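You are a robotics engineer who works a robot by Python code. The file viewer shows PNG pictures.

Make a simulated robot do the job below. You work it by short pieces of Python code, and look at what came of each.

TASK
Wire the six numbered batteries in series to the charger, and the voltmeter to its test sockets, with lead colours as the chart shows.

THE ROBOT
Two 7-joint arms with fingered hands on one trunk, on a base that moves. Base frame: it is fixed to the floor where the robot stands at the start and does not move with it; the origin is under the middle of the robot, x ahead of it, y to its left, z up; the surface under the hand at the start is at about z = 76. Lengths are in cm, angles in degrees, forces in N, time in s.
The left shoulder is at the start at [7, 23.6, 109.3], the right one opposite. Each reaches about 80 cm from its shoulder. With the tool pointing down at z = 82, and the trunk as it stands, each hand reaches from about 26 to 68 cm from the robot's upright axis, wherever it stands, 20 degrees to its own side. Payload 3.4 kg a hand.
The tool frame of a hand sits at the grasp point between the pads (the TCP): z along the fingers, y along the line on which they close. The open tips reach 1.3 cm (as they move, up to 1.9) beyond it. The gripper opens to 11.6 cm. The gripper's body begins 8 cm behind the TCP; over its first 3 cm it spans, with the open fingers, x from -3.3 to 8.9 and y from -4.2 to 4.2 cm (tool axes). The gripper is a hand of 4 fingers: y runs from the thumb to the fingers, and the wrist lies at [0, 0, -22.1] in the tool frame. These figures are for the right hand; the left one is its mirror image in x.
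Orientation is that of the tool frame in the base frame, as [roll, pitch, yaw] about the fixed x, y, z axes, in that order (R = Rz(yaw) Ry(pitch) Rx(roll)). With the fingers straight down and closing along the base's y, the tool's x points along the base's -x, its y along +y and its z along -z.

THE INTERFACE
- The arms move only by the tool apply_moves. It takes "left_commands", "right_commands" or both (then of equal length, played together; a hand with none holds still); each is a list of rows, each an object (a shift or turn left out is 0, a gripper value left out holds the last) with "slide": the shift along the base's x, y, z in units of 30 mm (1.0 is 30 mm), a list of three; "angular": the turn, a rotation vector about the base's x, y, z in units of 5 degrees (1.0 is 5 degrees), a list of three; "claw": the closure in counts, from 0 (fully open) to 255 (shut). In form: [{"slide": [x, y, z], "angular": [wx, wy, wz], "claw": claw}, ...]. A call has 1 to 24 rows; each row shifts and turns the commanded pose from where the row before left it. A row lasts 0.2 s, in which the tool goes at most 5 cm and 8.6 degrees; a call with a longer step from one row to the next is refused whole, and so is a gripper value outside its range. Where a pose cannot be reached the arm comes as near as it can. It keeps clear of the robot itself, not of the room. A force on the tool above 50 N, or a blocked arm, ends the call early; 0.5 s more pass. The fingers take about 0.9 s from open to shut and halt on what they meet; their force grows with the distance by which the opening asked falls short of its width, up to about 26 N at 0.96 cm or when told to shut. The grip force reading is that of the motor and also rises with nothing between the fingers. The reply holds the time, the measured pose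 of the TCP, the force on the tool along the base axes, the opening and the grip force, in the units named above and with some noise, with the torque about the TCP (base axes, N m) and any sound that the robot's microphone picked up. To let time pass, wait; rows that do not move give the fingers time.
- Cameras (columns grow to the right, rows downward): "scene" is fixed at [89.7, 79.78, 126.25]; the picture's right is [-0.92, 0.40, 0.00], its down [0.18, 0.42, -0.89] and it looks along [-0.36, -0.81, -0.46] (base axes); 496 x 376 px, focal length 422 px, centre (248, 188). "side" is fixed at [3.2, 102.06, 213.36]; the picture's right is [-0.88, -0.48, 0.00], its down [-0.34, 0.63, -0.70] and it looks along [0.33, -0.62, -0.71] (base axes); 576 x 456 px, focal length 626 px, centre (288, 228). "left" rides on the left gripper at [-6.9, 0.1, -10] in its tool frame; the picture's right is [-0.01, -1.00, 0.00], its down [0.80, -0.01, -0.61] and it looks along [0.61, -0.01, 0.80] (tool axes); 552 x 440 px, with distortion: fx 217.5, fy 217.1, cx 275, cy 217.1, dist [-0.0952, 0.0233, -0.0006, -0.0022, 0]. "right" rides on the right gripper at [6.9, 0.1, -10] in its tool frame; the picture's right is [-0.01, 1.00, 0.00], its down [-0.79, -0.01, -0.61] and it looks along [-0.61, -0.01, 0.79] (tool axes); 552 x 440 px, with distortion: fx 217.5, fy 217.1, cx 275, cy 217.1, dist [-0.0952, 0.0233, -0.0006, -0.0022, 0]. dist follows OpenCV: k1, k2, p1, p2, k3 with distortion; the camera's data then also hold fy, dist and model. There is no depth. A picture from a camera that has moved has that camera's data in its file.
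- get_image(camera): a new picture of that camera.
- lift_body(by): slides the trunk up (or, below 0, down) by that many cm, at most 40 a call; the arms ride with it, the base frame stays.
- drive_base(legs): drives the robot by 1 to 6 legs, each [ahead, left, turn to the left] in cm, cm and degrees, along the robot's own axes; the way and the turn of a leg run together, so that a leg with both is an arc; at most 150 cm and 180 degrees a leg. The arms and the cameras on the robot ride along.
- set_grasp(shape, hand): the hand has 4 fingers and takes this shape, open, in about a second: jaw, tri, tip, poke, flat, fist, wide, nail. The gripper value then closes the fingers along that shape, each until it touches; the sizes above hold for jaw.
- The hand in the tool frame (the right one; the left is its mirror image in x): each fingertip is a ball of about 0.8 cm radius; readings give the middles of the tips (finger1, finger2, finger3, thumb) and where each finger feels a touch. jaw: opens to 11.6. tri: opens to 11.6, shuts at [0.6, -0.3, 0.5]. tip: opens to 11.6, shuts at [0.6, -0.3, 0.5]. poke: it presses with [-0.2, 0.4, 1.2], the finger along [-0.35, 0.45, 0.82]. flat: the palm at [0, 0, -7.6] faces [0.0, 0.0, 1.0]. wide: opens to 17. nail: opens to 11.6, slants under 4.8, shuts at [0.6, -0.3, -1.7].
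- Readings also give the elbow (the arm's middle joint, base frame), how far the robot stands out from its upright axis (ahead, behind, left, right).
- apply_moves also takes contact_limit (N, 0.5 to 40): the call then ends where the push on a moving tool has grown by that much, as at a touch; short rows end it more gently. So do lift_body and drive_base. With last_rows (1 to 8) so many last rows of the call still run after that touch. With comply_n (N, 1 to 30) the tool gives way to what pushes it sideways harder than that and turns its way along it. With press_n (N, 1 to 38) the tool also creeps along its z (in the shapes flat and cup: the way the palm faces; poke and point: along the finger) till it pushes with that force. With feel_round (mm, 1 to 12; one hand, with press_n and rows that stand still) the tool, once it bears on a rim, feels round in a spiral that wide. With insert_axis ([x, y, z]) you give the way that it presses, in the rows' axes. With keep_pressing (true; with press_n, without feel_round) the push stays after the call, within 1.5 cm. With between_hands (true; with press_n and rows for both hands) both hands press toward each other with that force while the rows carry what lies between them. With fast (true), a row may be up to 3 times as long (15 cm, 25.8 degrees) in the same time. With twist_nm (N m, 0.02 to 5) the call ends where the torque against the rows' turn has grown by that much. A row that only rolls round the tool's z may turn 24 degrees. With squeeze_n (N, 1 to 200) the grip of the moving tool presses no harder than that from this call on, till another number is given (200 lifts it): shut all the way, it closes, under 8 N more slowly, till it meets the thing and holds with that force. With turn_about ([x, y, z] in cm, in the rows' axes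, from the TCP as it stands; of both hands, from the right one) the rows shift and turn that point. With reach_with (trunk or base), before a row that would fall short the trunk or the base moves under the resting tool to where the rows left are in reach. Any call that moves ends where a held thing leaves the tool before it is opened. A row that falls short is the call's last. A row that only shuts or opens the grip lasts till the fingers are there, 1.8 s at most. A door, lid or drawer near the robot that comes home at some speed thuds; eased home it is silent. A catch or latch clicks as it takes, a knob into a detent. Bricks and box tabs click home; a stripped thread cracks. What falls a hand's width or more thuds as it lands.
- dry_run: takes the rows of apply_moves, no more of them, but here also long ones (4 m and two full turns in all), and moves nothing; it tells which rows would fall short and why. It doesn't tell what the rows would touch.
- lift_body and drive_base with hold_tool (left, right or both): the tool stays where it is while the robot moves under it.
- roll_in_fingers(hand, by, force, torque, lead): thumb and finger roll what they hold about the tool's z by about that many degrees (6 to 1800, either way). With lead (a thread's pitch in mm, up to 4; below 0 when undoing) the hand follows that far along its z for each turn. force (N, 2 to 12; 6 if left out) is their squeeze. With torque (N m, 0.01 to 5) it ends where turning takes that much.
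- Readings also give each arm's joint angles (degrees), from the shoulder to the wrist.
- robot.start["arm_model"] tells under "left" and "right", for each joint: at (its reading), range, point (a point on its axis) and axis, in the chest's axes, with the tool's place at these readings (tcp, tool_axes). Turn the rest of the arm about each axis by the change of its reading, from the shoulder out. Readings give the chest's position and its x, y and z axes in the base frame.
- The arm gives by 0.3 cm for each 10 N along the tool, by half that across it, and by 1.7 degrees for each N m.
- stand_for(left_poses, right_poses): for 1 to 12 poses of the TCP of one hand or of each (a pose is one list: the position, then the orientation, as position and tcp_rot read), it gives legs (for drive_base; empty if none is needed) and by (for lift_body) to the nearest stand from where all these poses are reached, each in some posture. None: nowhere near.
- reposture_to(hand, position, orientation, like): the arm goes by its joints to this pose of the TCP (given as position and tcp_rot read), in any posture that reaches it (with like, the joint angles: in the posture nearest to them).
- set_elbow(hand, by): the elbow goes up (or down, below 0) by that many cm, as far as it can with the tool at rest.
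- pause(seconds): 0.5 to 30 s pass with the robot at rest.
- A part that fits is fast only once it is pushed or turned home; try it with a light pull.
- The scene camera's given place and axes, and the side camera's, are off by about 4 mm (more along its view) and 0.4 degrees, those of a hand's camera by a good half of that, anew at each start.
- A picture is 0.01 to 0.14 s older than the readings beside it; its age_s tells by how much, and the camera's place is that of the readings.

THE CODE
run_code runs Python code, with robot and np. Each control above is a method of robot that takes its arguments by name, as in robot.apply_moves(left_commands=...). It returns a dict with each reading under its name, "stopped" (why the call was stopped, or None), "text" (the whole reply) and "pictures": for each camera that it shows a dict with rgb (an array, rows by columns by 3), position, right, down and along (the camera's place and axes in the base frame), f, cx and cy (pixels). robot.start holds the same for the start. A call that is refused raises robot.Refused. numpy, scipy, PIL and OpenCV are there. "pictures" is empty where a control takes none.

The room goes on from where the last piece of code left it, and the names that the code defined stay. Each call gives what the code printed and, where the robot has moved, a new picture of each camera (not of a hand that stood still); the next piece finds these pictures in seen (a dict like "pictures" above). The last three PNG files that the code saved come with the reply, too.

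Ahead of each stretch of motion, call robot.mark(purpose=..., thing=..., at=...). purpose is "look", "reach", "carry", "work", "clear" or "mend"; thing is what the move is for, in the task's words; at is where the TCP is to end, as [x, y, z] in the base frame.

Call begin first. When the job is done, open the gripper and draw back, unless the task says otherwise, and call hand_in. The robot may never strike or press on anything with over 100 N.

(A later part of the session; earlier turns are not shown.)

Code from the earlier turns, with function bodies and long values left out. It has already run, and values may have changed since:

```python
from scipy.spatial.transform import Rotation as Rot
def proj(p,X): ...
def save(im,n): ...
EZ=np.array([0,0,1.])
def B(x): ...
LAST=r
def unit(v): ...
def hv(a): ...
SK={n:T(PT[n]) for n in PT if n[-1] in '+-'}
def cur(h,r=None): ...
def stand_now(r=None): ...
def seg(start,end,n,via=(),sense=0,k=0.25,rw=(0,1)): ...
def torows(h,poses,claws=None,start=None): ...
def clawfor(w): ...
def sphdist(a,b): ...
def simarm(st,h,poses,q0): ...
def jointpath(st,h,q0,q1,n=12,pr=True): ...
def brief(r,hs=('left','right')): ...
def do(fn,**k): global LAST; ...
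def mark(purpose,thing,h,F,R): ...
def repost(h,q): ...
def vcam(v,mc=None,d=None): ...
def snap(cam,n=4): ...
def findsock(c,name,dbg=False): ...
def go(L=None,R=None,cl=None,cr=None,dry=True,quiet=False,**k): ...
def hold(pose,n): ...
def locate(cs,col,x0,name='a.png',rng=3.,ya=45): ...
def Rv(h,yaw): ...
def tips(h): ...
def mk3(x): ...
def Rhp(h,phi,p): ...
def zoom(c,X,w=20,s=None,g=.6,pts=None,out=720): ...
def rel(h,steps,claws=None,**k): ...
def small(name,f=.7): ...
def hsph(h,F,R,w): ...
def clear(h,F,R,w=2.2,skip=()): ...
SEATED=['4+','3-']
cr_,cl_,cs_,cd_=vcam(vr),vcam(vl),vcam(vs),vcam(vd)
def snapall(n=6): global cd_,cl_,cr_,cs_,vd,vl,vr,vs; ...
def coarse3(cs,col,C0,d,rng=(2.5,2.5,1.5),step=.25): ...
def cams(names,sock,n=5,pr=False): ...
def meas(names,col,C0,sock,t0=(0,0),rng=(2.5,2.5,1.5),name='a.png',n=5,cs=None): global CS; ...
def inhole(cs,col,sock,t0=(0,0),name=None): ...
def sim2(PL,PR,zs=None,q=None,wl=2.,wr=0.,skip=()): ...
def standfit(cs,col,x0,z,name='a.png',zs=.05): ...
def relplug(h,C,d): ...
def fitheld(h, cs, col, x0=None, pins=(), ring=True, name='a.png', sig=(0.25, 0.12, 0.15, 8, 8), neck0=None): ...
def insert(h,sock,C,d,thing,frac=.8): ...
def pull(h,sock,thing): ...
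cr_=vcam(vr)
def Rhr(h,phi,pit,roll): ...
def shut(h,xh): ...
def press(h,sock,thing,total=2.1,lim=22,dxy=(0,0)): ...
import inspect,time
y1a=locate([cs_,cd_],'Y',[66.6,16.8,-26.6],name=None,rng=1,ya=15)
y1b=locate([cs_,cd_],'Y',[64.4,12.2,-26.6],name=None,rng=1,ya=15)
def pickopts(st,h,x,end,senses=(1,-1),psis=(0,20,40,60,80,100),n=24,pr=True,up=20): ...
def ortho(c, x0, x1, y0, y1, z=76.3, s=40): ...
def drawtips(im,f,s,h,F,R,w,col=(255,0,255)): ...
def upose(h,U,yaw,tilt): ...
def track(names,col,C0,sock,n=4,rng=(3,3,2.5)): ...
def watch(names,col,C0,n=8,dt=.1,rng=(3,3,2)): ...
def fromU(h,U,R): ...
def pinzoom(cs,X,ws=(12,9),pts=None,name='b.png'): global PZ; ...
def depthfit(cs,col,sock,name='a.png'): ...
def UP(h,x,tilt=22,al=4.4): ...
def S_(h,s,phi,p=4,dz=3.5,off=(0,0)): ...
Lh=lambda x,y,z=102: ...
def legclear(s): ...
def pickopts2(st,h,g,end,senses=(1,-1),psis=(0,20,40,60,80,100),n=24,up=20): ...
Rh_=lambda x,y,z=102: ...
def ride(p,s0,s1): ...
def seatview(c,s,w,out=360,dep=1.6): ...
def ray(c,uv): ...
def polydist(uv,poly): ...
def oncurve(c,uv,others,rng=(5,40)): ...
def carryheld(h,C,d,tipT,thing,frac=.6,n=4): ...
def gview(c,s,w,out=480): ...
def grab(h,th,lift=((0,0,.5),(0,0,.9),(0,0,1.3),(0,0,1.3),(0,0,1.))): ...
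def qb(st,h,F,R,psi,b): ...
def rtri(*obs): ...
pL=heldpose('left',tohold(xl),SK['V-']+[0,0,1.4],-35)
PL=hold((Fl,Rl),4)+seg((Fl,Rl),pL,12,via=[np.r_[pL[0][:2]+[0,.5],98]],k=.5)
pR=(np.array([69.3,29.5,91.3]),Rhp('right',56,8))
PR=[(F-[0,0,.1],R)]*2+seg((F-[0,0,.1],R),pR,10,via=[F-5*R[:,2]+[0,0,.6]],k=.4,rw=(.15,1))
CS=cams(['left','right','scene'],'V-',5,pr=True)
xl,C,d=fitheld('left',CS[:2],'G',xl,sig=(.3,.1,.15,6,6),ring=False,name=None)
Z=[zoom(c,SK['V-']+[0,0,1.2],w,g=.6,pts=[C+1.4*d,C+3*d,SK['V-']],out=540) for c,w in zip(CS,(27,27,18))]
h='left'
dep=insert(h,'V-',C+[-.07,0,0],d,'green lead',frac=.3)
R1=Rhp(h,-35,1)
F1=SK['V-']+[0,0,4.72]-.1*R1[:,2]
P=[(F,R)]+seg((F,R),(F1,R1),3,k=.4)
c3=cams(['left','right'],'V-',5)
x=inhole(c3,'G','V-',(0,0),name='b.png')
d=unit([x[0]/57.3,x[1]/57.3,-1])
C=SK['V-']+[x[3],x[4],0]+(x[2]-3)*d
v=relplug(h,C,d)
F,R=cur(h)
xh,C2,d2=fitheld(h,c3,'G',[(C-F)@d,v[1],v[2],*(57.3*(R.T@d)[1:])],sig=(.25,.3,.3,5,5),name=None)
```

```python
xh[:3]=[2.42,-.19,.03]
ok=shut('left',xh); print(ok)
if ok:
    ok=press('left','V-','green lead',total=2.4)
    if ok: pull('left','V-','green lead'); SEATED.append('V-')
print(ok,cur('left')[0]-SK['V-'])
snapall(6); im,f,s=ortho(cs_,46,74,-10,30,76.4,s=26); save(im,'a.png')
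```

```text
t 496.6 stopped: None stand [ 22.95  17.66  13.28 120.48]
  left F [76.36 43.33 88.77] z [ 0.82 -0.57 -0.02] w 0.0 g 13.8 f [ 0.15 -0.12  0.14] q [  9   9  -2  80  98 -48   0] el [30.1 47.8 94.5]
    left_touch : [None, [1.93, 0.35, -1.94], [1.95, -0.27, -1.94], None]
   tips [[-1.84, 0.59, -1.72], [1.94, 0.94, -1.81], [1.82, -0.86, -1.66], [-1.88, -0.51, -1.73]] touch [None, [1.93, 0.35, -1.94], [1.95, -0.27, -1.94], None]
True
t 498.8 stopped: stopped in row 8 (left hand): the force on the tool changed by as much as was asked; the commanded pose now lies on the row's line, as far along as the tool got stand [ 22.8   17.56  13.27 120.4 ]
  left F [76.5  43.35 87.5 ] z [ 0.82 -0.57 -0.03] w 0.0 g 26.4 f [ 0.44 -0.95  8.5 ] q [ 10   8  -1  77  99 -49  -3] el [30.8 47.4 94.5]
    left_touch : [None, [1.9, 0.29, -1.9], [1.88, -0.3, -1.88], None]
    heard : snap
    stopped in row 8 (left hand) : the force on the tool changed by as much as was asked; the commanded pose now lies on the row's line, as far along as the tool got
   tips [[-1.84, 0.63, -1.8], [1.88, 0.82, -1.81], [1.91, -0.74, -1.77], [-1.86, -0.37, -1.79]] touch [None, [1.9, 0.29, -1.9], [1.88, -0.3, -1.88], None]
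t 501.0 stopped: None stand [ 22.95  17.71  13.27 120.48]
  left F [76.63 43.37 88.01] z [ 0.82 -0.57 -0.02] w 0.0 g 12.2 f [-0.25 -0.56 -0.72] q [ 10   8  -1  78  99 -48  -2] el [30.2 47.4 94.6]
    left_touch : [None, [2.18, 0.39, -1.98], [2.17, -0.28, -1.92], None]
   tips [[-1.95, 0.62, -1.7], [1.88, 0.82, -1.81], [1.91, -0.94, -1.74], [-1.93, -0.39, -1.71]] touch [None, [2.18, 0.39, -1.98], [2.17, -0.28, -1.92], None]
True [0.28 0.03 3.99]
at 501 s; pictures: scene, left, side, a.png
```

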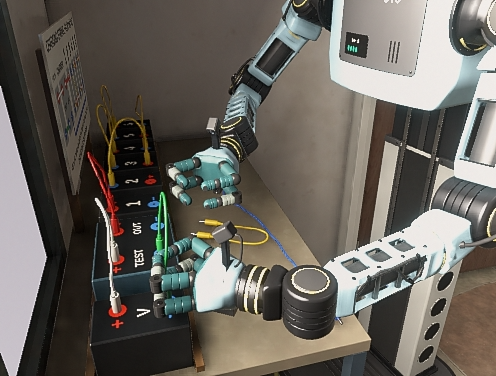

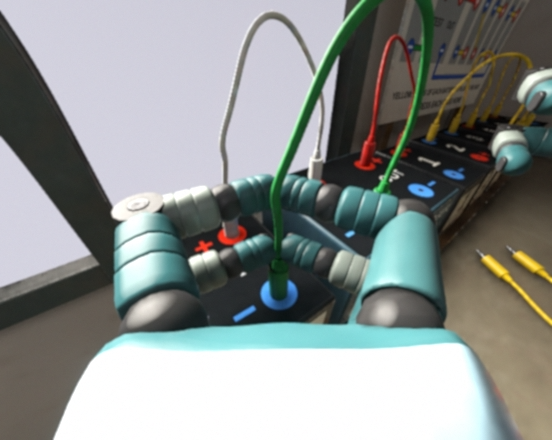

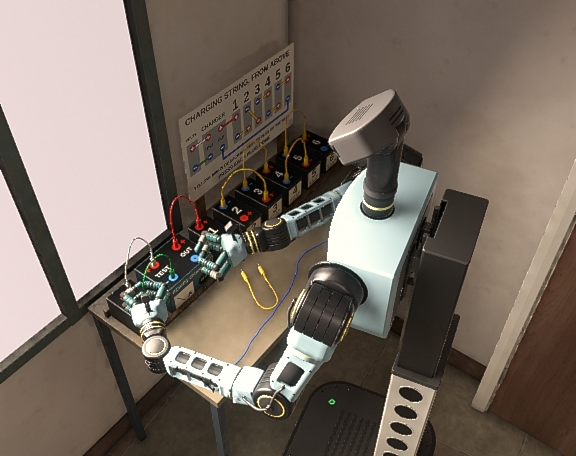

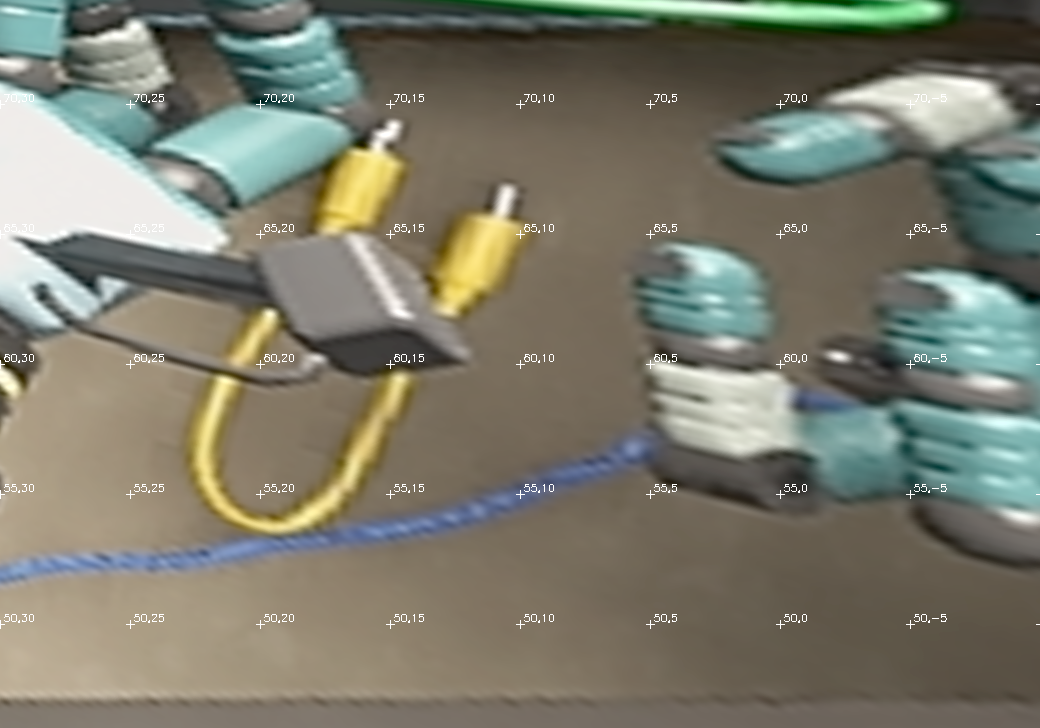

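```python
h='left'; F,R=cur(h); mark('work','green lead: light pull on plug in V-',h,F+[0,0,.3],R)
rel(h,[[0,0,.15],[0,0,.15],[0,0,0],[0,0,0]]); tips(h)
c3=cams(['left','right'],'V-',5); save(np.hstack([gview(c3[0],'V-',40),gview(c3[1],'V-',22),gview(c3[1],'T-',28)]),'a.png')
st=stand_now()
for x in(y1a,y1b):
    Fg=np.r_[x[:2]-2.6*hv(x[2])[:2],77.08]; Rg=Rv('right',x[2]); pg=(Fg+[0,0,4.5],Rg)
    pickopts2(st,'right',(Fg,Rg),(np.array([75,10.,104.]),Rhr('right',58,28,5)),senses=(1,),psis=(40,60,80,100))
    q1=qb(st,'right',*pg,70,1); print(np.round(q1)); sp=jointpath(st,'right',LAST['right_joint angles'],q1)
```

```text
t 502.3 stopped: None stand [ 22.97  17.73  13.28 120.49]
  left F [76.53 43.43 88.41] z [ 0.82 -0.57 -0.01] w 0.0 g 26.3 f [ 0.64  0.02 -2.36] q [ 10   8  -1  79  98 -48  -2] el [30.2 47.4 94.6]
    left_touch : [None, [2.25, 0.28, -1.82], [2.27, -0.21, -1.82], None]
   tips [[-1.95, 0.62, -1.7], [1.88, 0.82, -1.81], [1.88, -0.72, -1.73], [-1.9, -0.39, -1.86]] touch [None, [2.25, 0.28, -1.82], [2.27, -0.21, -1.82], None]
   sense 1 turn 111 psi 40 b 1 [ 18  16 -45  97  24 -98  -4] m0 16 m 10 j 4 ca 11.6 -> [ 12  -3  16 128  43 -95  47] -13.0
   sense 1 turn 111 psi 60 b 1 [ 31  25 -63  97  39 -91   8] m0 24 m 10 j 4 ca 14.6 -> [  6  30   4 128  60 -71  66] 23.0
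   sense 1 turn 111 psi 80 b 0 [  48   30  -83   97 -128   81 -162] m0 10 m 10 j 4 ca 10.2 -> [  29   78  -36  128 -106   29  -92] 76.0
   sense 1 turn 111 psi 80 b 1 [ 48  30 -83  97  52 -81  18] m0 34 m 10 j 4 ca 10.2 -> [ 29  78 -36 128  74 -29  88] 76.0
   sense 1 turn 111 psi 100 b 0 [  66   29 -104   97 -116   68 -154] m0 17 m 10 j 5 ca 10.0 -> [  72   82  -82  128 -106   22  -87] 85.0
   sense 1 turn 111 psi 100 b 1 [  66   29 -104   97   64  -68   26] m0 42 m 10 j 5 ca 10.0 -> [ 72  82 -82 128  74 -22  93] 85.0
[ 42.  30. -70. 104.  49. -92.  15.]
   [69 29 92] el [ 47 -16  99] charger 5.5
   [67 32 94] el [ 48 -15  99] charger 8.2
   [65 33 96] el [ 49 -15  99] charger 10.5
   [62 35 96] el [ 49 -14 100] charger 12.3
   [60 35 95] el [ 50 -14 100] charger 13.7
   [57 35 94] el [ 51 -14 100] table 14.3
   [56 34 91] el [ 51 -13 100] table 12.2
   [55 33 89] el [ 52 -13 101] table 10.1
   [55 30 86] el [ 52 -12 101] table 8.1
   [57 28 84] el [ 53 -12 101] table 6.2
   [59 25 82] el [ 54 -11 102] table 4.8
   [61 21 81] el [ 54 -11 102] table 4.3
   [64 18 82] el [ 55 -11 103] table 4.8
   sense 1 turn 111 psi 40 b 1 [  9  23 -41 108  24 -99  -5] m0 16 m 6 j 4 ca 11.6 -> [ 12  -4  16 128  43 -96  47] -14.0
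   sense 1 turn 111 psi 60 b 1 [ 24  34 -59 108  38 -91   8] m0 24 m 6 j 4 ca 14.4 -> [  6  29   4 128  60 -72  66] 22.0
   sense 1 turn 111 psi 80 b 0 [  44   40  -82  108 -130   80 -161] m0 11 m 6 j 4 ca 10.1 -> [  35   79  -43  128 -106   28  -91] 78.0
   sense 1 turn 111 psi 80 b 1 [ 44  40 -82 108  50 -80  19] m0 34 m 6 j 4 ca 10.1 -> [ 35  79 -43 128  74 -28  89] 78.0
   sense 1 turn 111 psi 100 b 0 [  66   38 -107  108 -120   67 -152] m0 20 m 6 j 4 ca 10.0 -> [  79   83  -89  128 -106   21  -86] 86.0
   sense 1 turn 111 psi 100 b 1 [  66   38 -107  108   60  -67   28] m0 36 m 6 j 4 ca 10.0 -> [ 79  83 -89 128  74 -21  94] 86.0
[ 37.  40. -68. 114.  48. -92.  16.]
   [69 29 92] el [ 47 -16  99] charger 5.5
   [67 31 94] el [ 48 -16  99] charger 8.3
   [64 33 96] el [ 48 -16 100] charger 10.8
   [61 33 96] el [ 49 -15 100] charger 12.8
   [59 34 95] el [ 49 -15 100] charger 14.4
   [56 33 94] el [ 50 -15 101] table 14.5
   [54 32 91] el [ 50 -15 101] table 12.4
   [54 30 89] el [ 51 -15 101] table 10.2
   [54 27 86] el [ 51 -15 101] table 8.2
   [55 24 84] el [ 51 -15 102] table 6.4
   [57 21 82] el [ 52 -15 102] table 5.0
   [59 17 81] el [ 52 -15 103] table 4.4
   [62 13 82] el [ 53 -15 103] table 4.8
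at 502 s; pictures: scene, left, side, a.png
```

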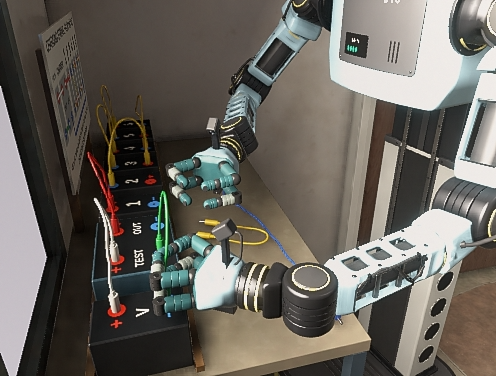

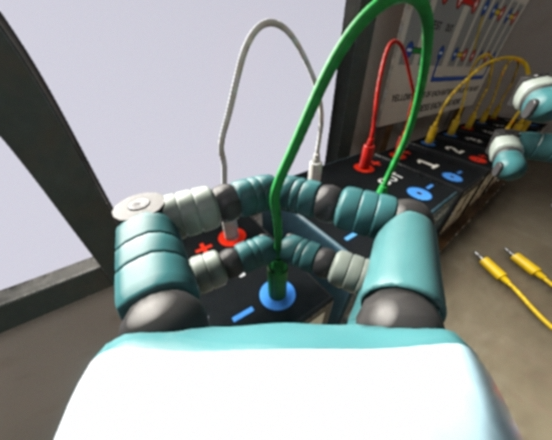

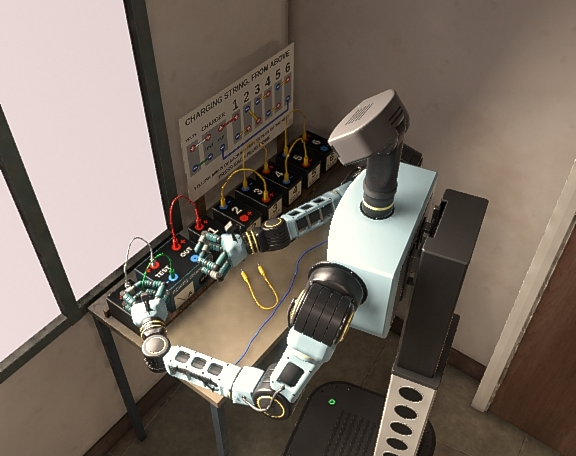

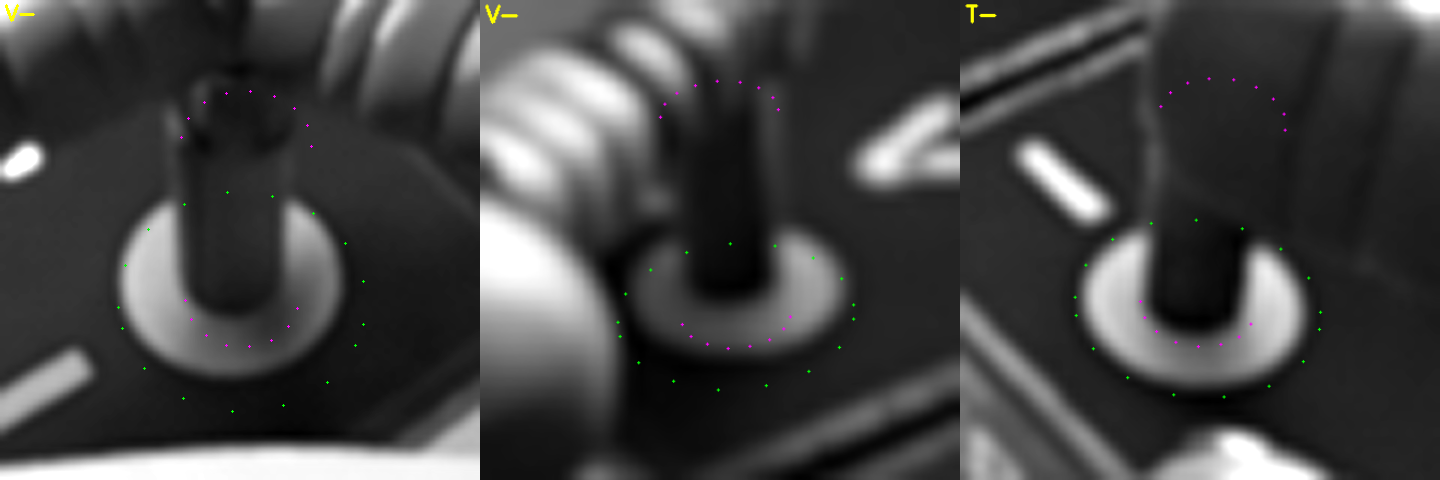

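```python
x=y1a; Fg=np.r_[x[:2]-2.6*hv(x[2])[:2],77.08]; Rg=Rv('right',x[2]); pg=(Fg+[0,0,4.5],Rg)
Fr,Rr=cur('right')
PR=seg((Fr,Rr),pg,20,via=[np.array([65,22,88.])],k=.2)
print('step',max(np.degrees(np.linalg.norm(Rot.from_matrix(a[1].T@b[1]).as_rotvec())) for a,b in zip(PR,PR[1:])))
print(robot.dry_run(right_commands=torows('right',PR,[None]*len(PR)))['text'])
o=simarm(st,'right',PR,LAST['right_joint angles']); print([(np.round(v['q'][4:]).astype(int).tolist(),int(v['psi'])) for v in o])
F,R=cur('left'); F0=F-[.12,0,.7]; pL=(np.array([69,45,91.5]),Rhp('left',-38,8))
PL=[(F-[.04,0,.25],R),(F-[.08,0,.5],R),(F0,R),(F0,R),(F0,R),(F0,R)]+seg((F0,R),pL,8,via=[F0-5*R[:,2]+[0,0,.5]],k=.5)
sim2(PL,PR,wl=2.2,wr=1.6,skip=('V-',)); print([clear('left',*p,2.2).get('V-') for p in PL])
```

```text
step 7.9622670262286945
right hand would fall short: row 8, 9, 10, 11, 12, 13, 14, 15, 16, 17, 19 (row 8: joint 3, 5 at its end (1 is at the shoulder); short by 1.1 cm and 8.0 degrees; another posture of the arm reaches the last pose; with reach_with the robot looks for a place from which the rows are in reach)
right fingertips at the last pose, as now bent (base frame): [[64.1, 12.2, 81.6], [67.2, 10.0, 81.5], [65.0, 6.8, 81.6], [61.9, 9.0, 81.5]]
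[([151, 19, -23], 61), ([154, 21, -26], 64), ([158, 25, -29], 69), ([160, 30, -27], 80), ([164, 36, -23], 94), ([166, 40, -14], 112), ([167, 43, 3], 136), ([170, 41, 8], 149), ([177, 37, -4], 149), ([27, -46, 103], 102), ([34, -47, 95], 105), ([41, -48, 87], 108), ([48, -49, 79], 111), ([55, -51, 69], 113), ([62, -52, 60], 115), ([68, -54, 51], 117), ([73, -56, 42], 118), ([77, -58, 36], 119), ([78, -59, 33], 119), ([79, -59, 31], 119)]
   left [ -3  19   1 102  91 -51  18] psi 17 m 30 j 5 arm {} hand {'charger': 1.9, 'V': 2.8}
   right [  87   26 -121  104   79  -59   31] psi 119 m -13 j 150 arm {} hand {}
   between 8.5 (row 0)
[0.7, 0.7, 0.7, 0.7, 0.7, 0.7, 0.7, 1.1, 2.1, None, None, None, None, None]
at 502 s; pictures: scene, side
```

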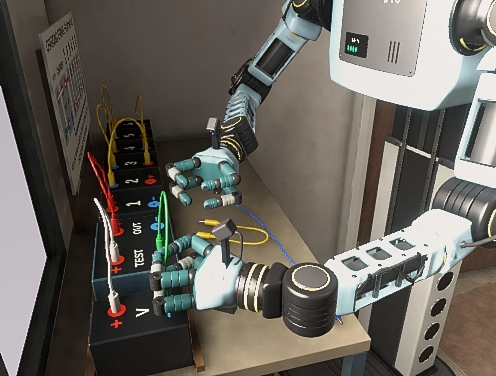

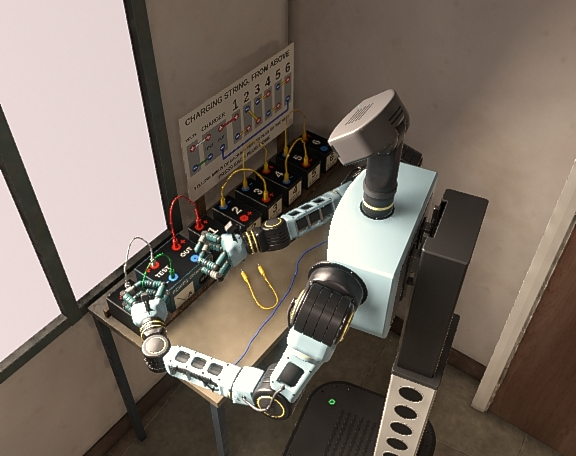

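```python
q1=qb(st,'right',*pg,70,1); sp=jointpath(st,'right',LAST['right_joint angles'],q1,pr=False)
pL=(np.array([70.5,46.5,90.5]),Rhp('left',-36,6))
PL=[(F-[.04,0,.25],R),(F-[.08,0,.5],R),(F0,R),(F0,R),(F0,R),(F0,R)]+seg((F0,R),pL,6,via=[F0-4*R[:,2]+[0,0,.5]],k=.5)
yl=simarm(st,'left',[pL],LAST['left_joint angles'])[0]; obst=np.r_[yl['arm'],hsph('left',*pL,2.2)]
dm=[round(float(sphdist(s_,obst)),1) for s_ in sp]; print(dm); assert min(dm)>3
mark('clear','green lead in V-','left',*pL); go(L=PL,cl=[None]*4+[clawfor(2.2)]*8)
th='yellow lead for 1- to 2+'
mark('reach',th,'right',*pg); r=repost('right',q1); brief(r,['right'])
snapall(5); x=locate([cr_],'Y',y1a,name='b.png',rng=.8,ya=12); small('b.png'); Fg=np.r_[x[:2]-2.6*hv(x[2])[:2],77.08]; Rg=Rv('right',x[2])
im,f,s=ortho(cr_,50,72,8,27,76.5,s=40); drawtips(im,f,s,'right',Fg,Rg,1.6); save(im,'a.png')
print([np.round(findsock(cs_,n)-proj(cs_,B(SK[n]))[0],2) for n in('O-','1-','2+') if findsock(cs_,n) is not None])
save(np.hstack([gview(cl_,'V-',32),gview(cs_,'V-',16),gview(cs_,'V+',16)]),'c.png')
```

```text
[10.3, 9.0, 7.6, 7.1, 7.3, 7.6, 8.0, 9.1, 10.1, 11.7, 13.4, 15.4, 17.9]
t 506.8 stopped: None stand [ 22.81  17.61  13.28 120.64]
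  left F [70.59 46.44 90.34] z [ 0.8  -0.59 -0.11] w 2.22 g 0.0 f [-0.45 -0.37 -0.1 ] q [ -1  18   1  96  95 -50  13] el [25.  50.9 94.4]
t 509.1 stopped: None stand [ 22.83  17.65  13.28 120.67]
  right F [64.14 17.82 81.73] z [ 0.    0.01 -1.  ] w 2.15 g 0.1 f [ 0.37 -0.45 -0.2 ] q [ 41  30 -69 105  49 -93  15] el [ 54.3 -11.  102.4]
fit [ 66.33  16.09 -29.1 ] bias 0.23 n [35] rms 0.24 
[array([-0.  , -0.02]), array([-0.11,  0.03]), array([-0.13,  0.08])]
at 509 s; pictures: scene, right, left, side, b.png, a.png, c.png
```

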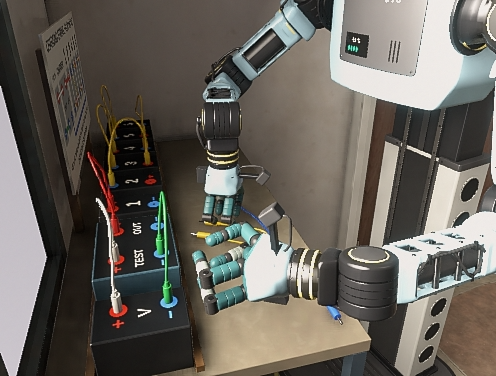

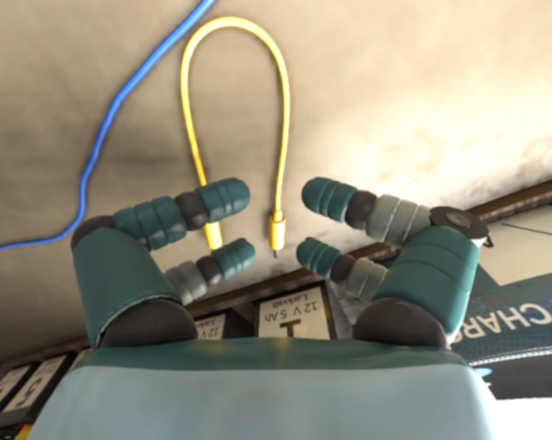

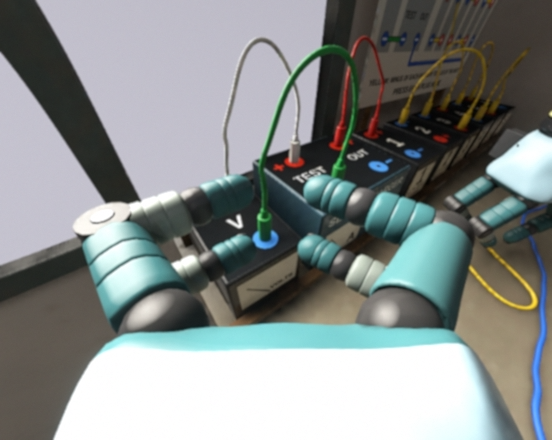

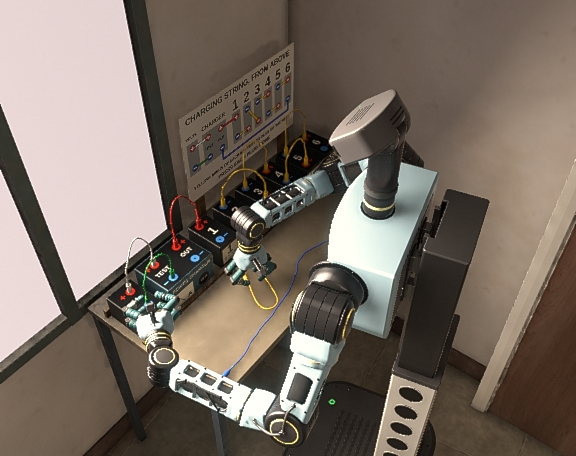

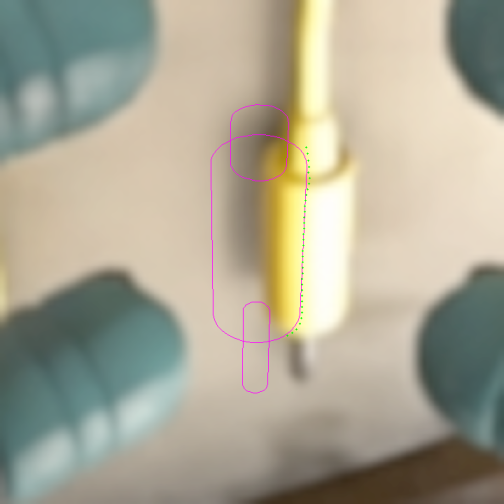

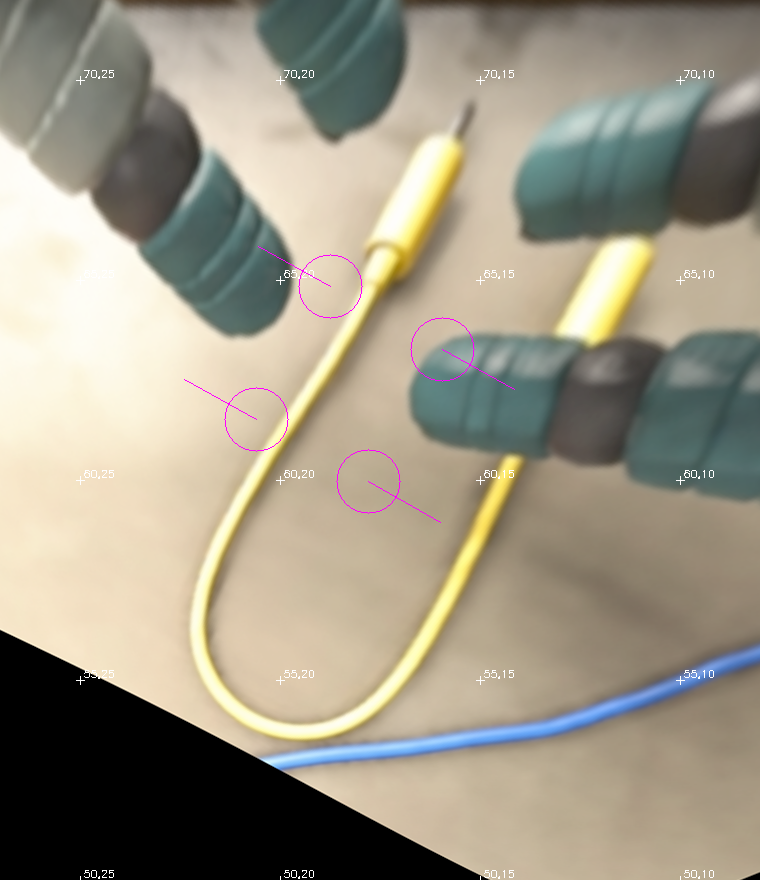

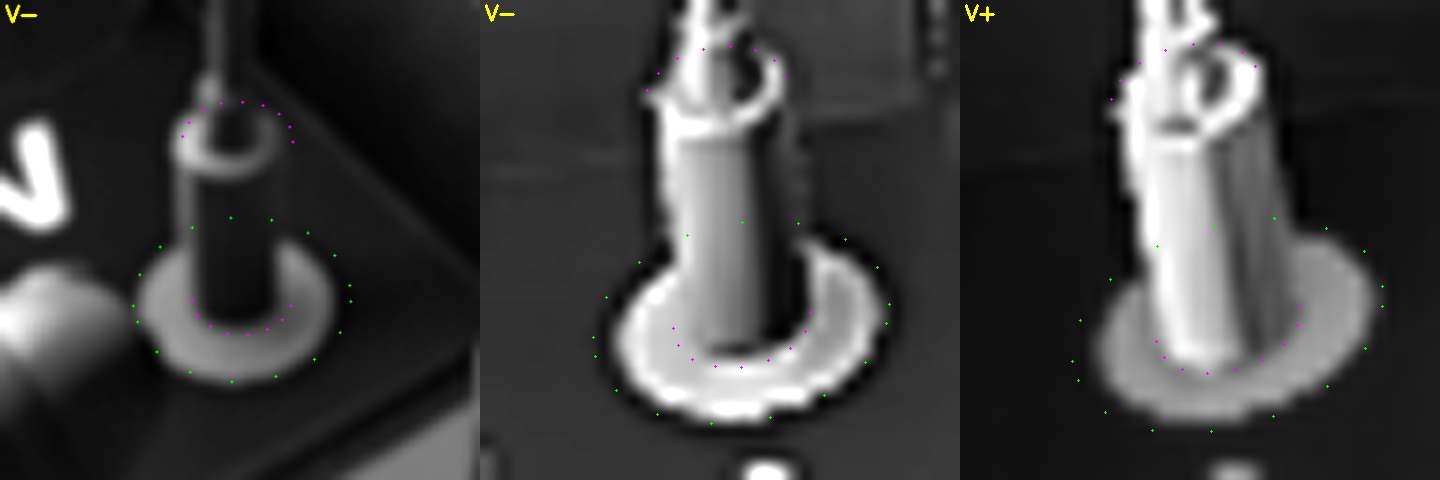

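```python
h='right'; Fg=np.array([64.68,17.79,77.08]); Rg=Rv(h,-31)
P=seg(cur(h),(Fg,Rg),5,via=[Fg+[0,0,1.5]],k=.4); sim2([cur('left')],P,wl=2.2,wr=1.6)
mark('reach',th,h,Fg,Rg); go(R=P,cr=clawfor(1.6))
c=vcam(snap(h,4)); im,f,s=ortho(c,56,71,11,26,76.6,s=45); drawtips(im,f,s,h,*cur(h),1.6); save(im,'a.png')
```

```text
left [  0  17   1  95  95 -50  12] psi 15 m 40 j 1 arm {} hand {}
   right [ 39  28 -71  96  46 -86  16] psi 69 m 23 j 2 arm {} hand {'table': 0.2}
   between 17.8 (row 0)
t 510.5 stopped: None stand [ 22.84  17.64  13.28 120.67]
  right F [64.9  17.88 77.28] z [-0.   -0.01 -1.  ] w 1.59 g 0.0 f [-0.27  0.47  0.1 ] q [ 39  27 -70  96  45 -87  16] el [ 53.6  -9.9 101.2]
at 511 s; pictures: scene, right, side, a.png
```

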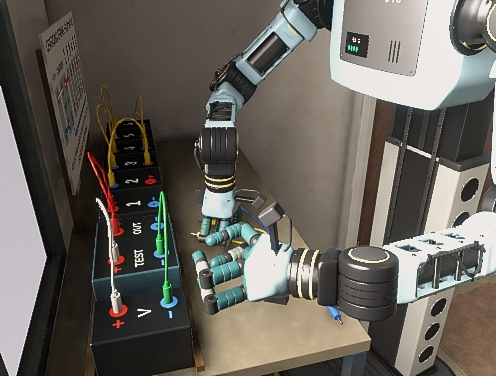

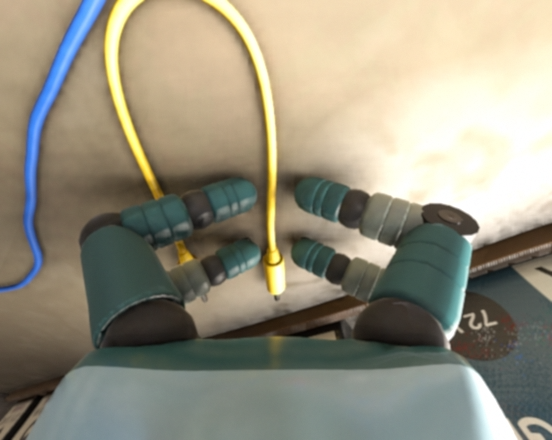

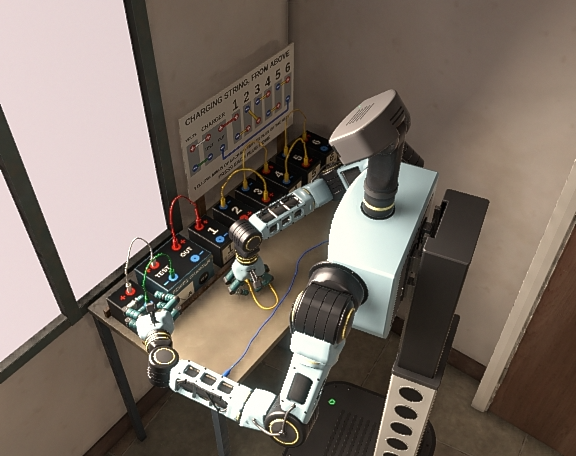

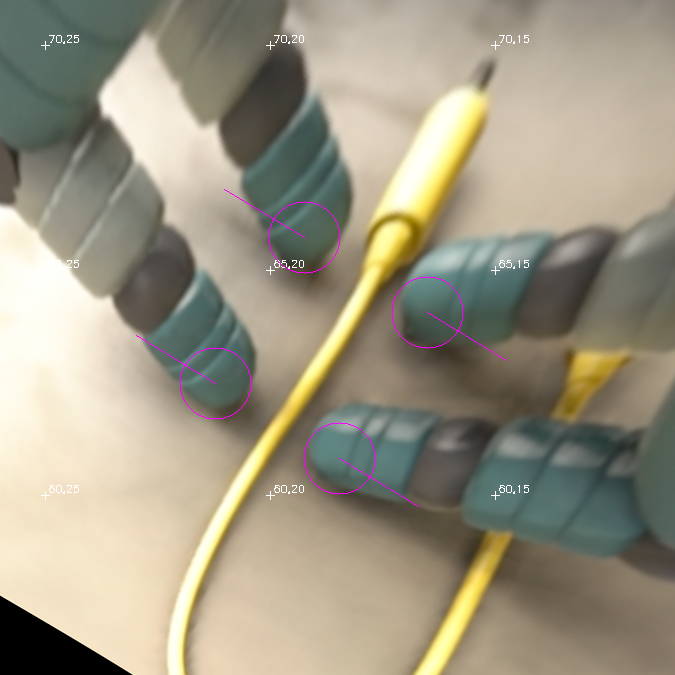

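```python
h='right'
r=do('apply_moves',**{h+'_commands':[{'slide':(B(np.array([-.22,.02,0]))/3).tolist()},{},{},{'claw':255},{'claw':255},{},{}]},press_n=4.,squeeze_n=200); brief(r,[h]); tips(h)
F,R=cur(h); mark('carry',th,h,F+[0,0,5],R); rel(h,[[0,0,.5],[0,0,.9],[0,0,1.3],[0,0,1.3],[0,0,1.]]); tips(h)
F,R=cur(h)
hp=(np.array([75.3,10.3,104.]),Rhr(h,58,28,4))
PR=seg((F,R),hp,22,via=[F+[0,0,14],np.array([68,13,106.])],k=.25,rw=(0,.85))
pL=(np.array([73.2,19.0,91.8]),Rhp('left',-42,8))
PL=hold(cur('left'),9)+seg(cur('left'),pL,15,via=[np.array([64,42,92.]),np.array([66,26,92.])],k=.35)
qL,qR=sim2(PL,PR,wl=2.2,wr=0)
PR2=PR+[PR[-1]]*2
print([round(float(sphdist(hsph('left',*l,2.2),np.array([np.r_[r[0]+5*unit(np.r_[(r[1][:,2]+r[1][:,0])[:2],0])+[0,0,z],.65] for z in(-16,-14,-11,-8,-4)]))),1) for l,r in zip(PL,PR2)])
print('step',max(np.linalg.norm(a[0]-b[0]) for a,b in zip(PL,PL[1:])))
```

```text
t 512.6 stopped: None stand [ 22.8   17.63  13.27 120.66]
  right F [64.7  17.84 76.92] z [-0.  0. -1.] w 0.01 g 26.2 f [-0.18 -0.75  4.26] q [ 38  27 -70  96  45 -87  16] el [ 53.3  -9.8 100.9]
    right_touch : [None, [-2.25, 0.27, -1.62], [-2.16, -0.15, -1.6], None]
   tips [[1.93, 0.85, -1.71], [-1.88, 0.77, -1.8], [-1.92, -0.66, -1.94], [1.86, -0.4, -1.67]] touch [None, [-2.25, 0.27, -1.62], [-2.16, -0.15, -1.6], None]
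t 514.2 stopped: None stand [ 22.83  17.65  13.27 120.67]
  right F [64.58 17.92 81.87] z [-0.   -0.01 -1.  ] w 0.01 g 9.6 f [ 0.15  0.33 -0.2 ] q [ 41  29 -68 103  48 -94  19] el [ 54.6 -10.5 102.3]
    right_touch : [None, [-2.35, 0.39, -1.53], [-2.23, -0.11, -1.41], None]
   tips [[1.93, 0.85, -1.71], [-1.92, 0.8, -1.73], [-1.87, -0.64, -1.73], [1.86, -0.4, -1.67]] touch [None, [-2.35, 0.39, -1.53], [-2.23, -0.11, -1.41], None]
   left [  2  -7 -25  95  55 -36  30] psi 6 m 15 j 6 arm {} hand {}
   right [  8  52  -7 126  68 -53  76] psi 47 m 7 j 6 arm {} hand {}
   between 8.2 (row 23)
[24.6, 24.0, 23.1, 22.0, 20.9, 20.2, 19.8, 19.9, 20.2, 20.5, 20.8, 21.1, 21.0, 20.4, 19.1, 17.3, 15.4, 13.2, 10.9, 8.8, 7.1, 5.8, 5.0, 4.7]
step 3.4416793586252212
at 514 s; pictures: scene, right, side
```

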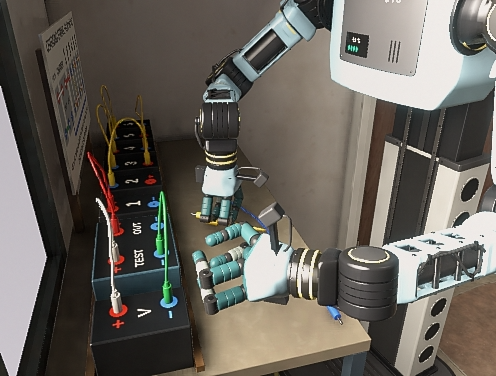

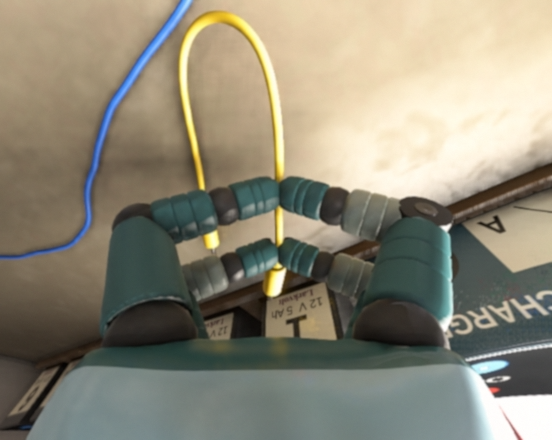

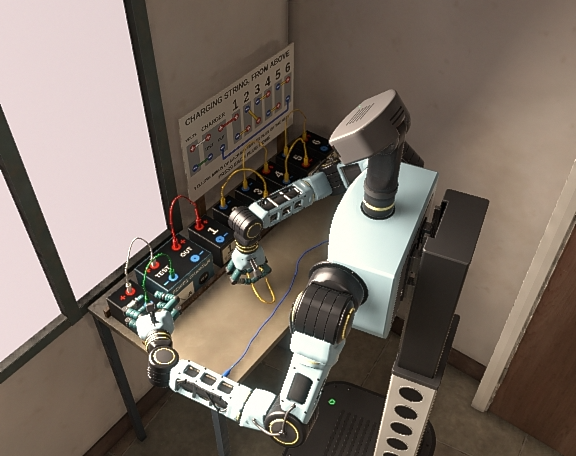

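```python
assert sim2.worst>1
mark('carry',th,'right',*hp); go(L=PL,R=PR); tips('right')
S=[]
for i in range(6): S.append((vcam(snap('left',1)),vcam(snap('scene',1)))); time.sleep(.15)
for s_ in S:
    C,sc=coarse3(list(s_),'Y',np.array([77.8,14.5,90]),-EZ,(3.5,3.5,2.5)); print(np.round(C,1),round(sc,2))
X=C; save(np.vstack([np.hstack([zoom(s_[k],X,w,g=.7,out=240)[0] for s_ in S]) for k,w in((0,60),(1,40))]),'b.png')
```

```text
t 520.1 stopped: None stand [ 22.79  17.57  13.27 120.52]
  left F [73.13 18.97 91.65] z [ 0.74 -0.66 -0.14] w 2.22 g 0.0 f [0.49 0.78 0.2 ] q [  3  -5 -27  96  54 -34  33] el [28.5 39.4 93.8]
  right F [ 75.4   10.41 103.97] z [ 0.5   0.73 -0.47] w 0.01 g 12.1 f [0.2  0.03 0.  ] q [  9  49  -6 127  66 -56  76] el [ 45.  -22.5 102.9]
    right_touch : [None, [-2.29, 0.38, -1.55], [-2.16, -0.1, -1.64], None]
   tips [[1.93, 0.85, -1.71], [-1.92, 0.8, -1.73], [-1.94, -0.51, -1.74], [1.86, -0.4, -1.67]] touch [None, [-2.29, 0.38, -1.55], [-2.16, -0.1, -1.64], None]
[75.8 15.5 89.5] 1.62
[75.8 15.5 89.2] 1.63
[75.8 15.5 89.2] 1.64
[75.8 15.5 89.2] 1.63
[75.8 15.5 89.2] 1.65
[75.8 15.5 89.2] 1.63
at 520 s; pictures: scene, right, left, side, b.png
```

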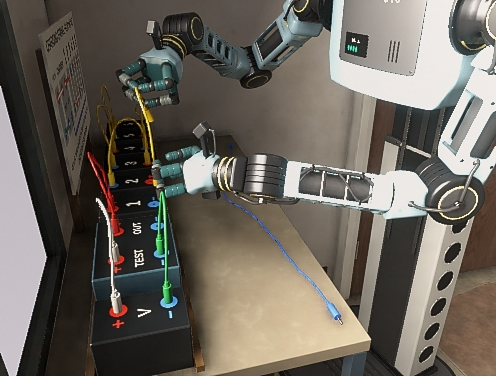

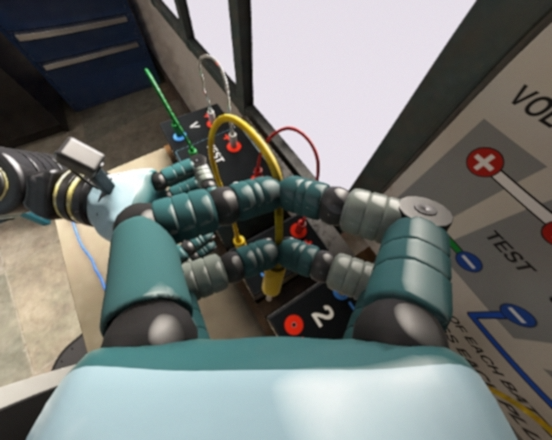

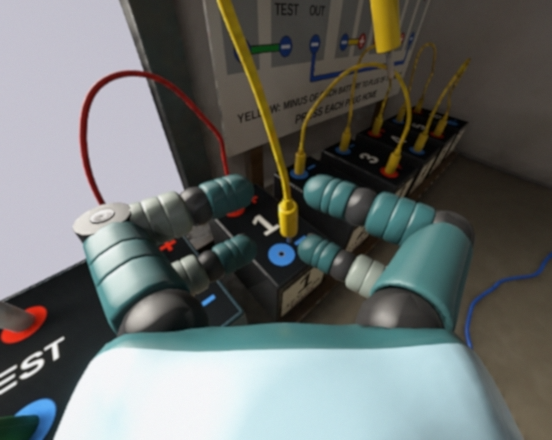

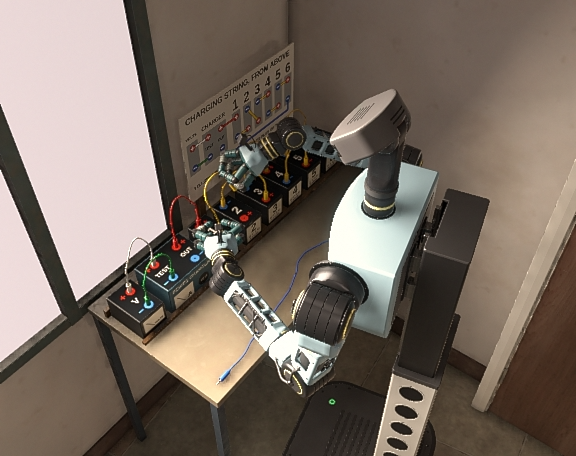

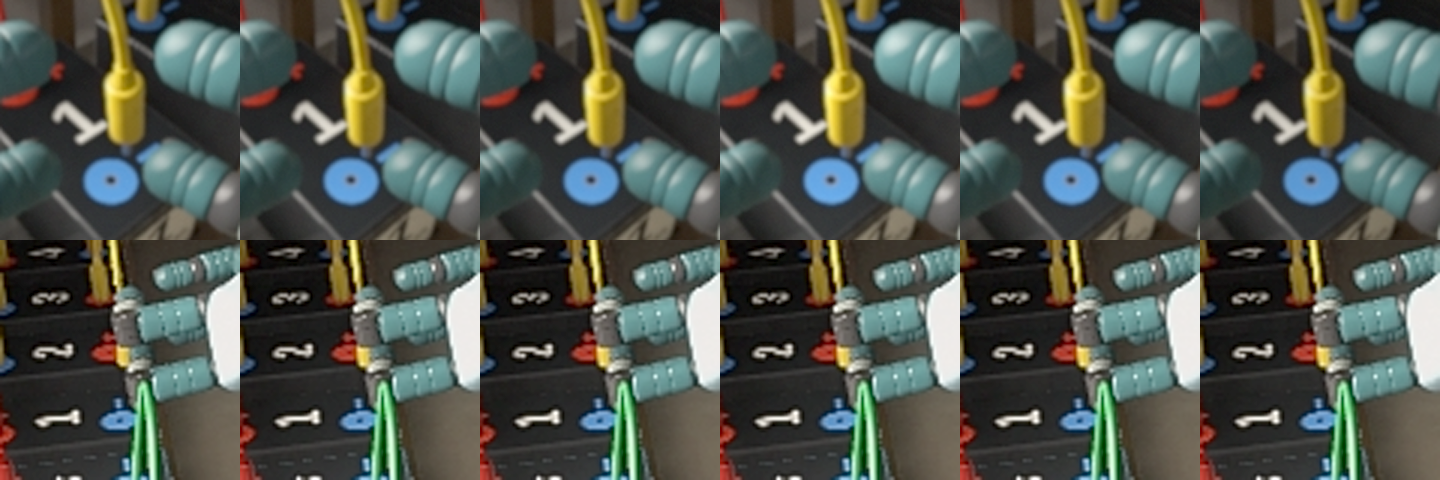

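```python
x=meas(None,'Y',C,'1-',cs=list(S[-1])+[vcam(snap('right',2))],rng=(.5,.5,.5),t0=(-5,-3),name='b.png'); C,d=mk3(x); dz=(C+3*d)[2]-85.03
F,R=cur('right'); F1=F+[2.4,-.4,-dz*.4]; F2=F+[2.3,-.5,-dz-.05]; F3=F+[1.7,-.7,-dz-.35]
P=seg((F,R),(F2,R),8,via=[F+[2.4,-.4,0],F+[2.4,-.4,-.2]],k=.5)+seg((F2,R),(F3,R),2,k=.3)
sim2([cur('left')],P,wl=2.2,wr=0)
mark('carry',th,'right',F3,R); go(R=P)
CS=[cams(['left'],'1-',5)[0],vcam(snap('scene',6))]
x=meas(None,'Y',[78,15,88],'1-',cs=CS,rng=(2,2,.5),t0=(-3,-3),name=None); C,d=mk3(x)
C,d=standfit(CS,'Y',[*(C+3*d)[:2],*x[3:5]],85.0,zs=.1); print(C,d)
```

```text
fit [75.34 15.86 90.41  1.69 -6.09] bias -0.12 n [82, 12, 10] rms 0.26 
score 1.56 tip rel 1- [-0.88 -0.02  2.4 ] d [ 0.03 -0.11 -0.99]
   left [  3  -5 -27  95  55 -34  32] psi 9 m 17 j 1 arm {} hand {}
   right [  8  48  -7 121  69 -52  70] psi 44 m 18 j 1 arm {} hand {}
   between 7.0 (row 9)
t 522.7 stopped: None stand [ 22.79  17.56  13.28 120.52]
  right F [ 77.19   9.64 101.17] z [ 0.5   0.73 -0.47] w 0.01 g 11.9 f [ 0.16 -0.38 -0.5 ] q [  8  48  -7 121  68 -52  70] el [ 44.5 -21.8 102.2]
    right_touch : [None, [-2.31, 0.34, -1.54], [-2.17, -0.13, -1.55], None]
fit [76.81 15.61 87.86  1.09 -5.31] bias -0.17 n [50, 26] rms 0.15 
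score 1.87 tip rel 1- [ 0.56 -0.23 -0.16] d [ 0.02 -0.09 -1.  ]
fit [76.92 15.34 84.92  2.12 -5.41] bias -0.20 n [47, 27] rms 0.14 
[76.81 15.62 87.9 ] [ 0.04 -0.09 -0.99]
at 523 s; pictures: scene, right, side, b.png, a.png
```

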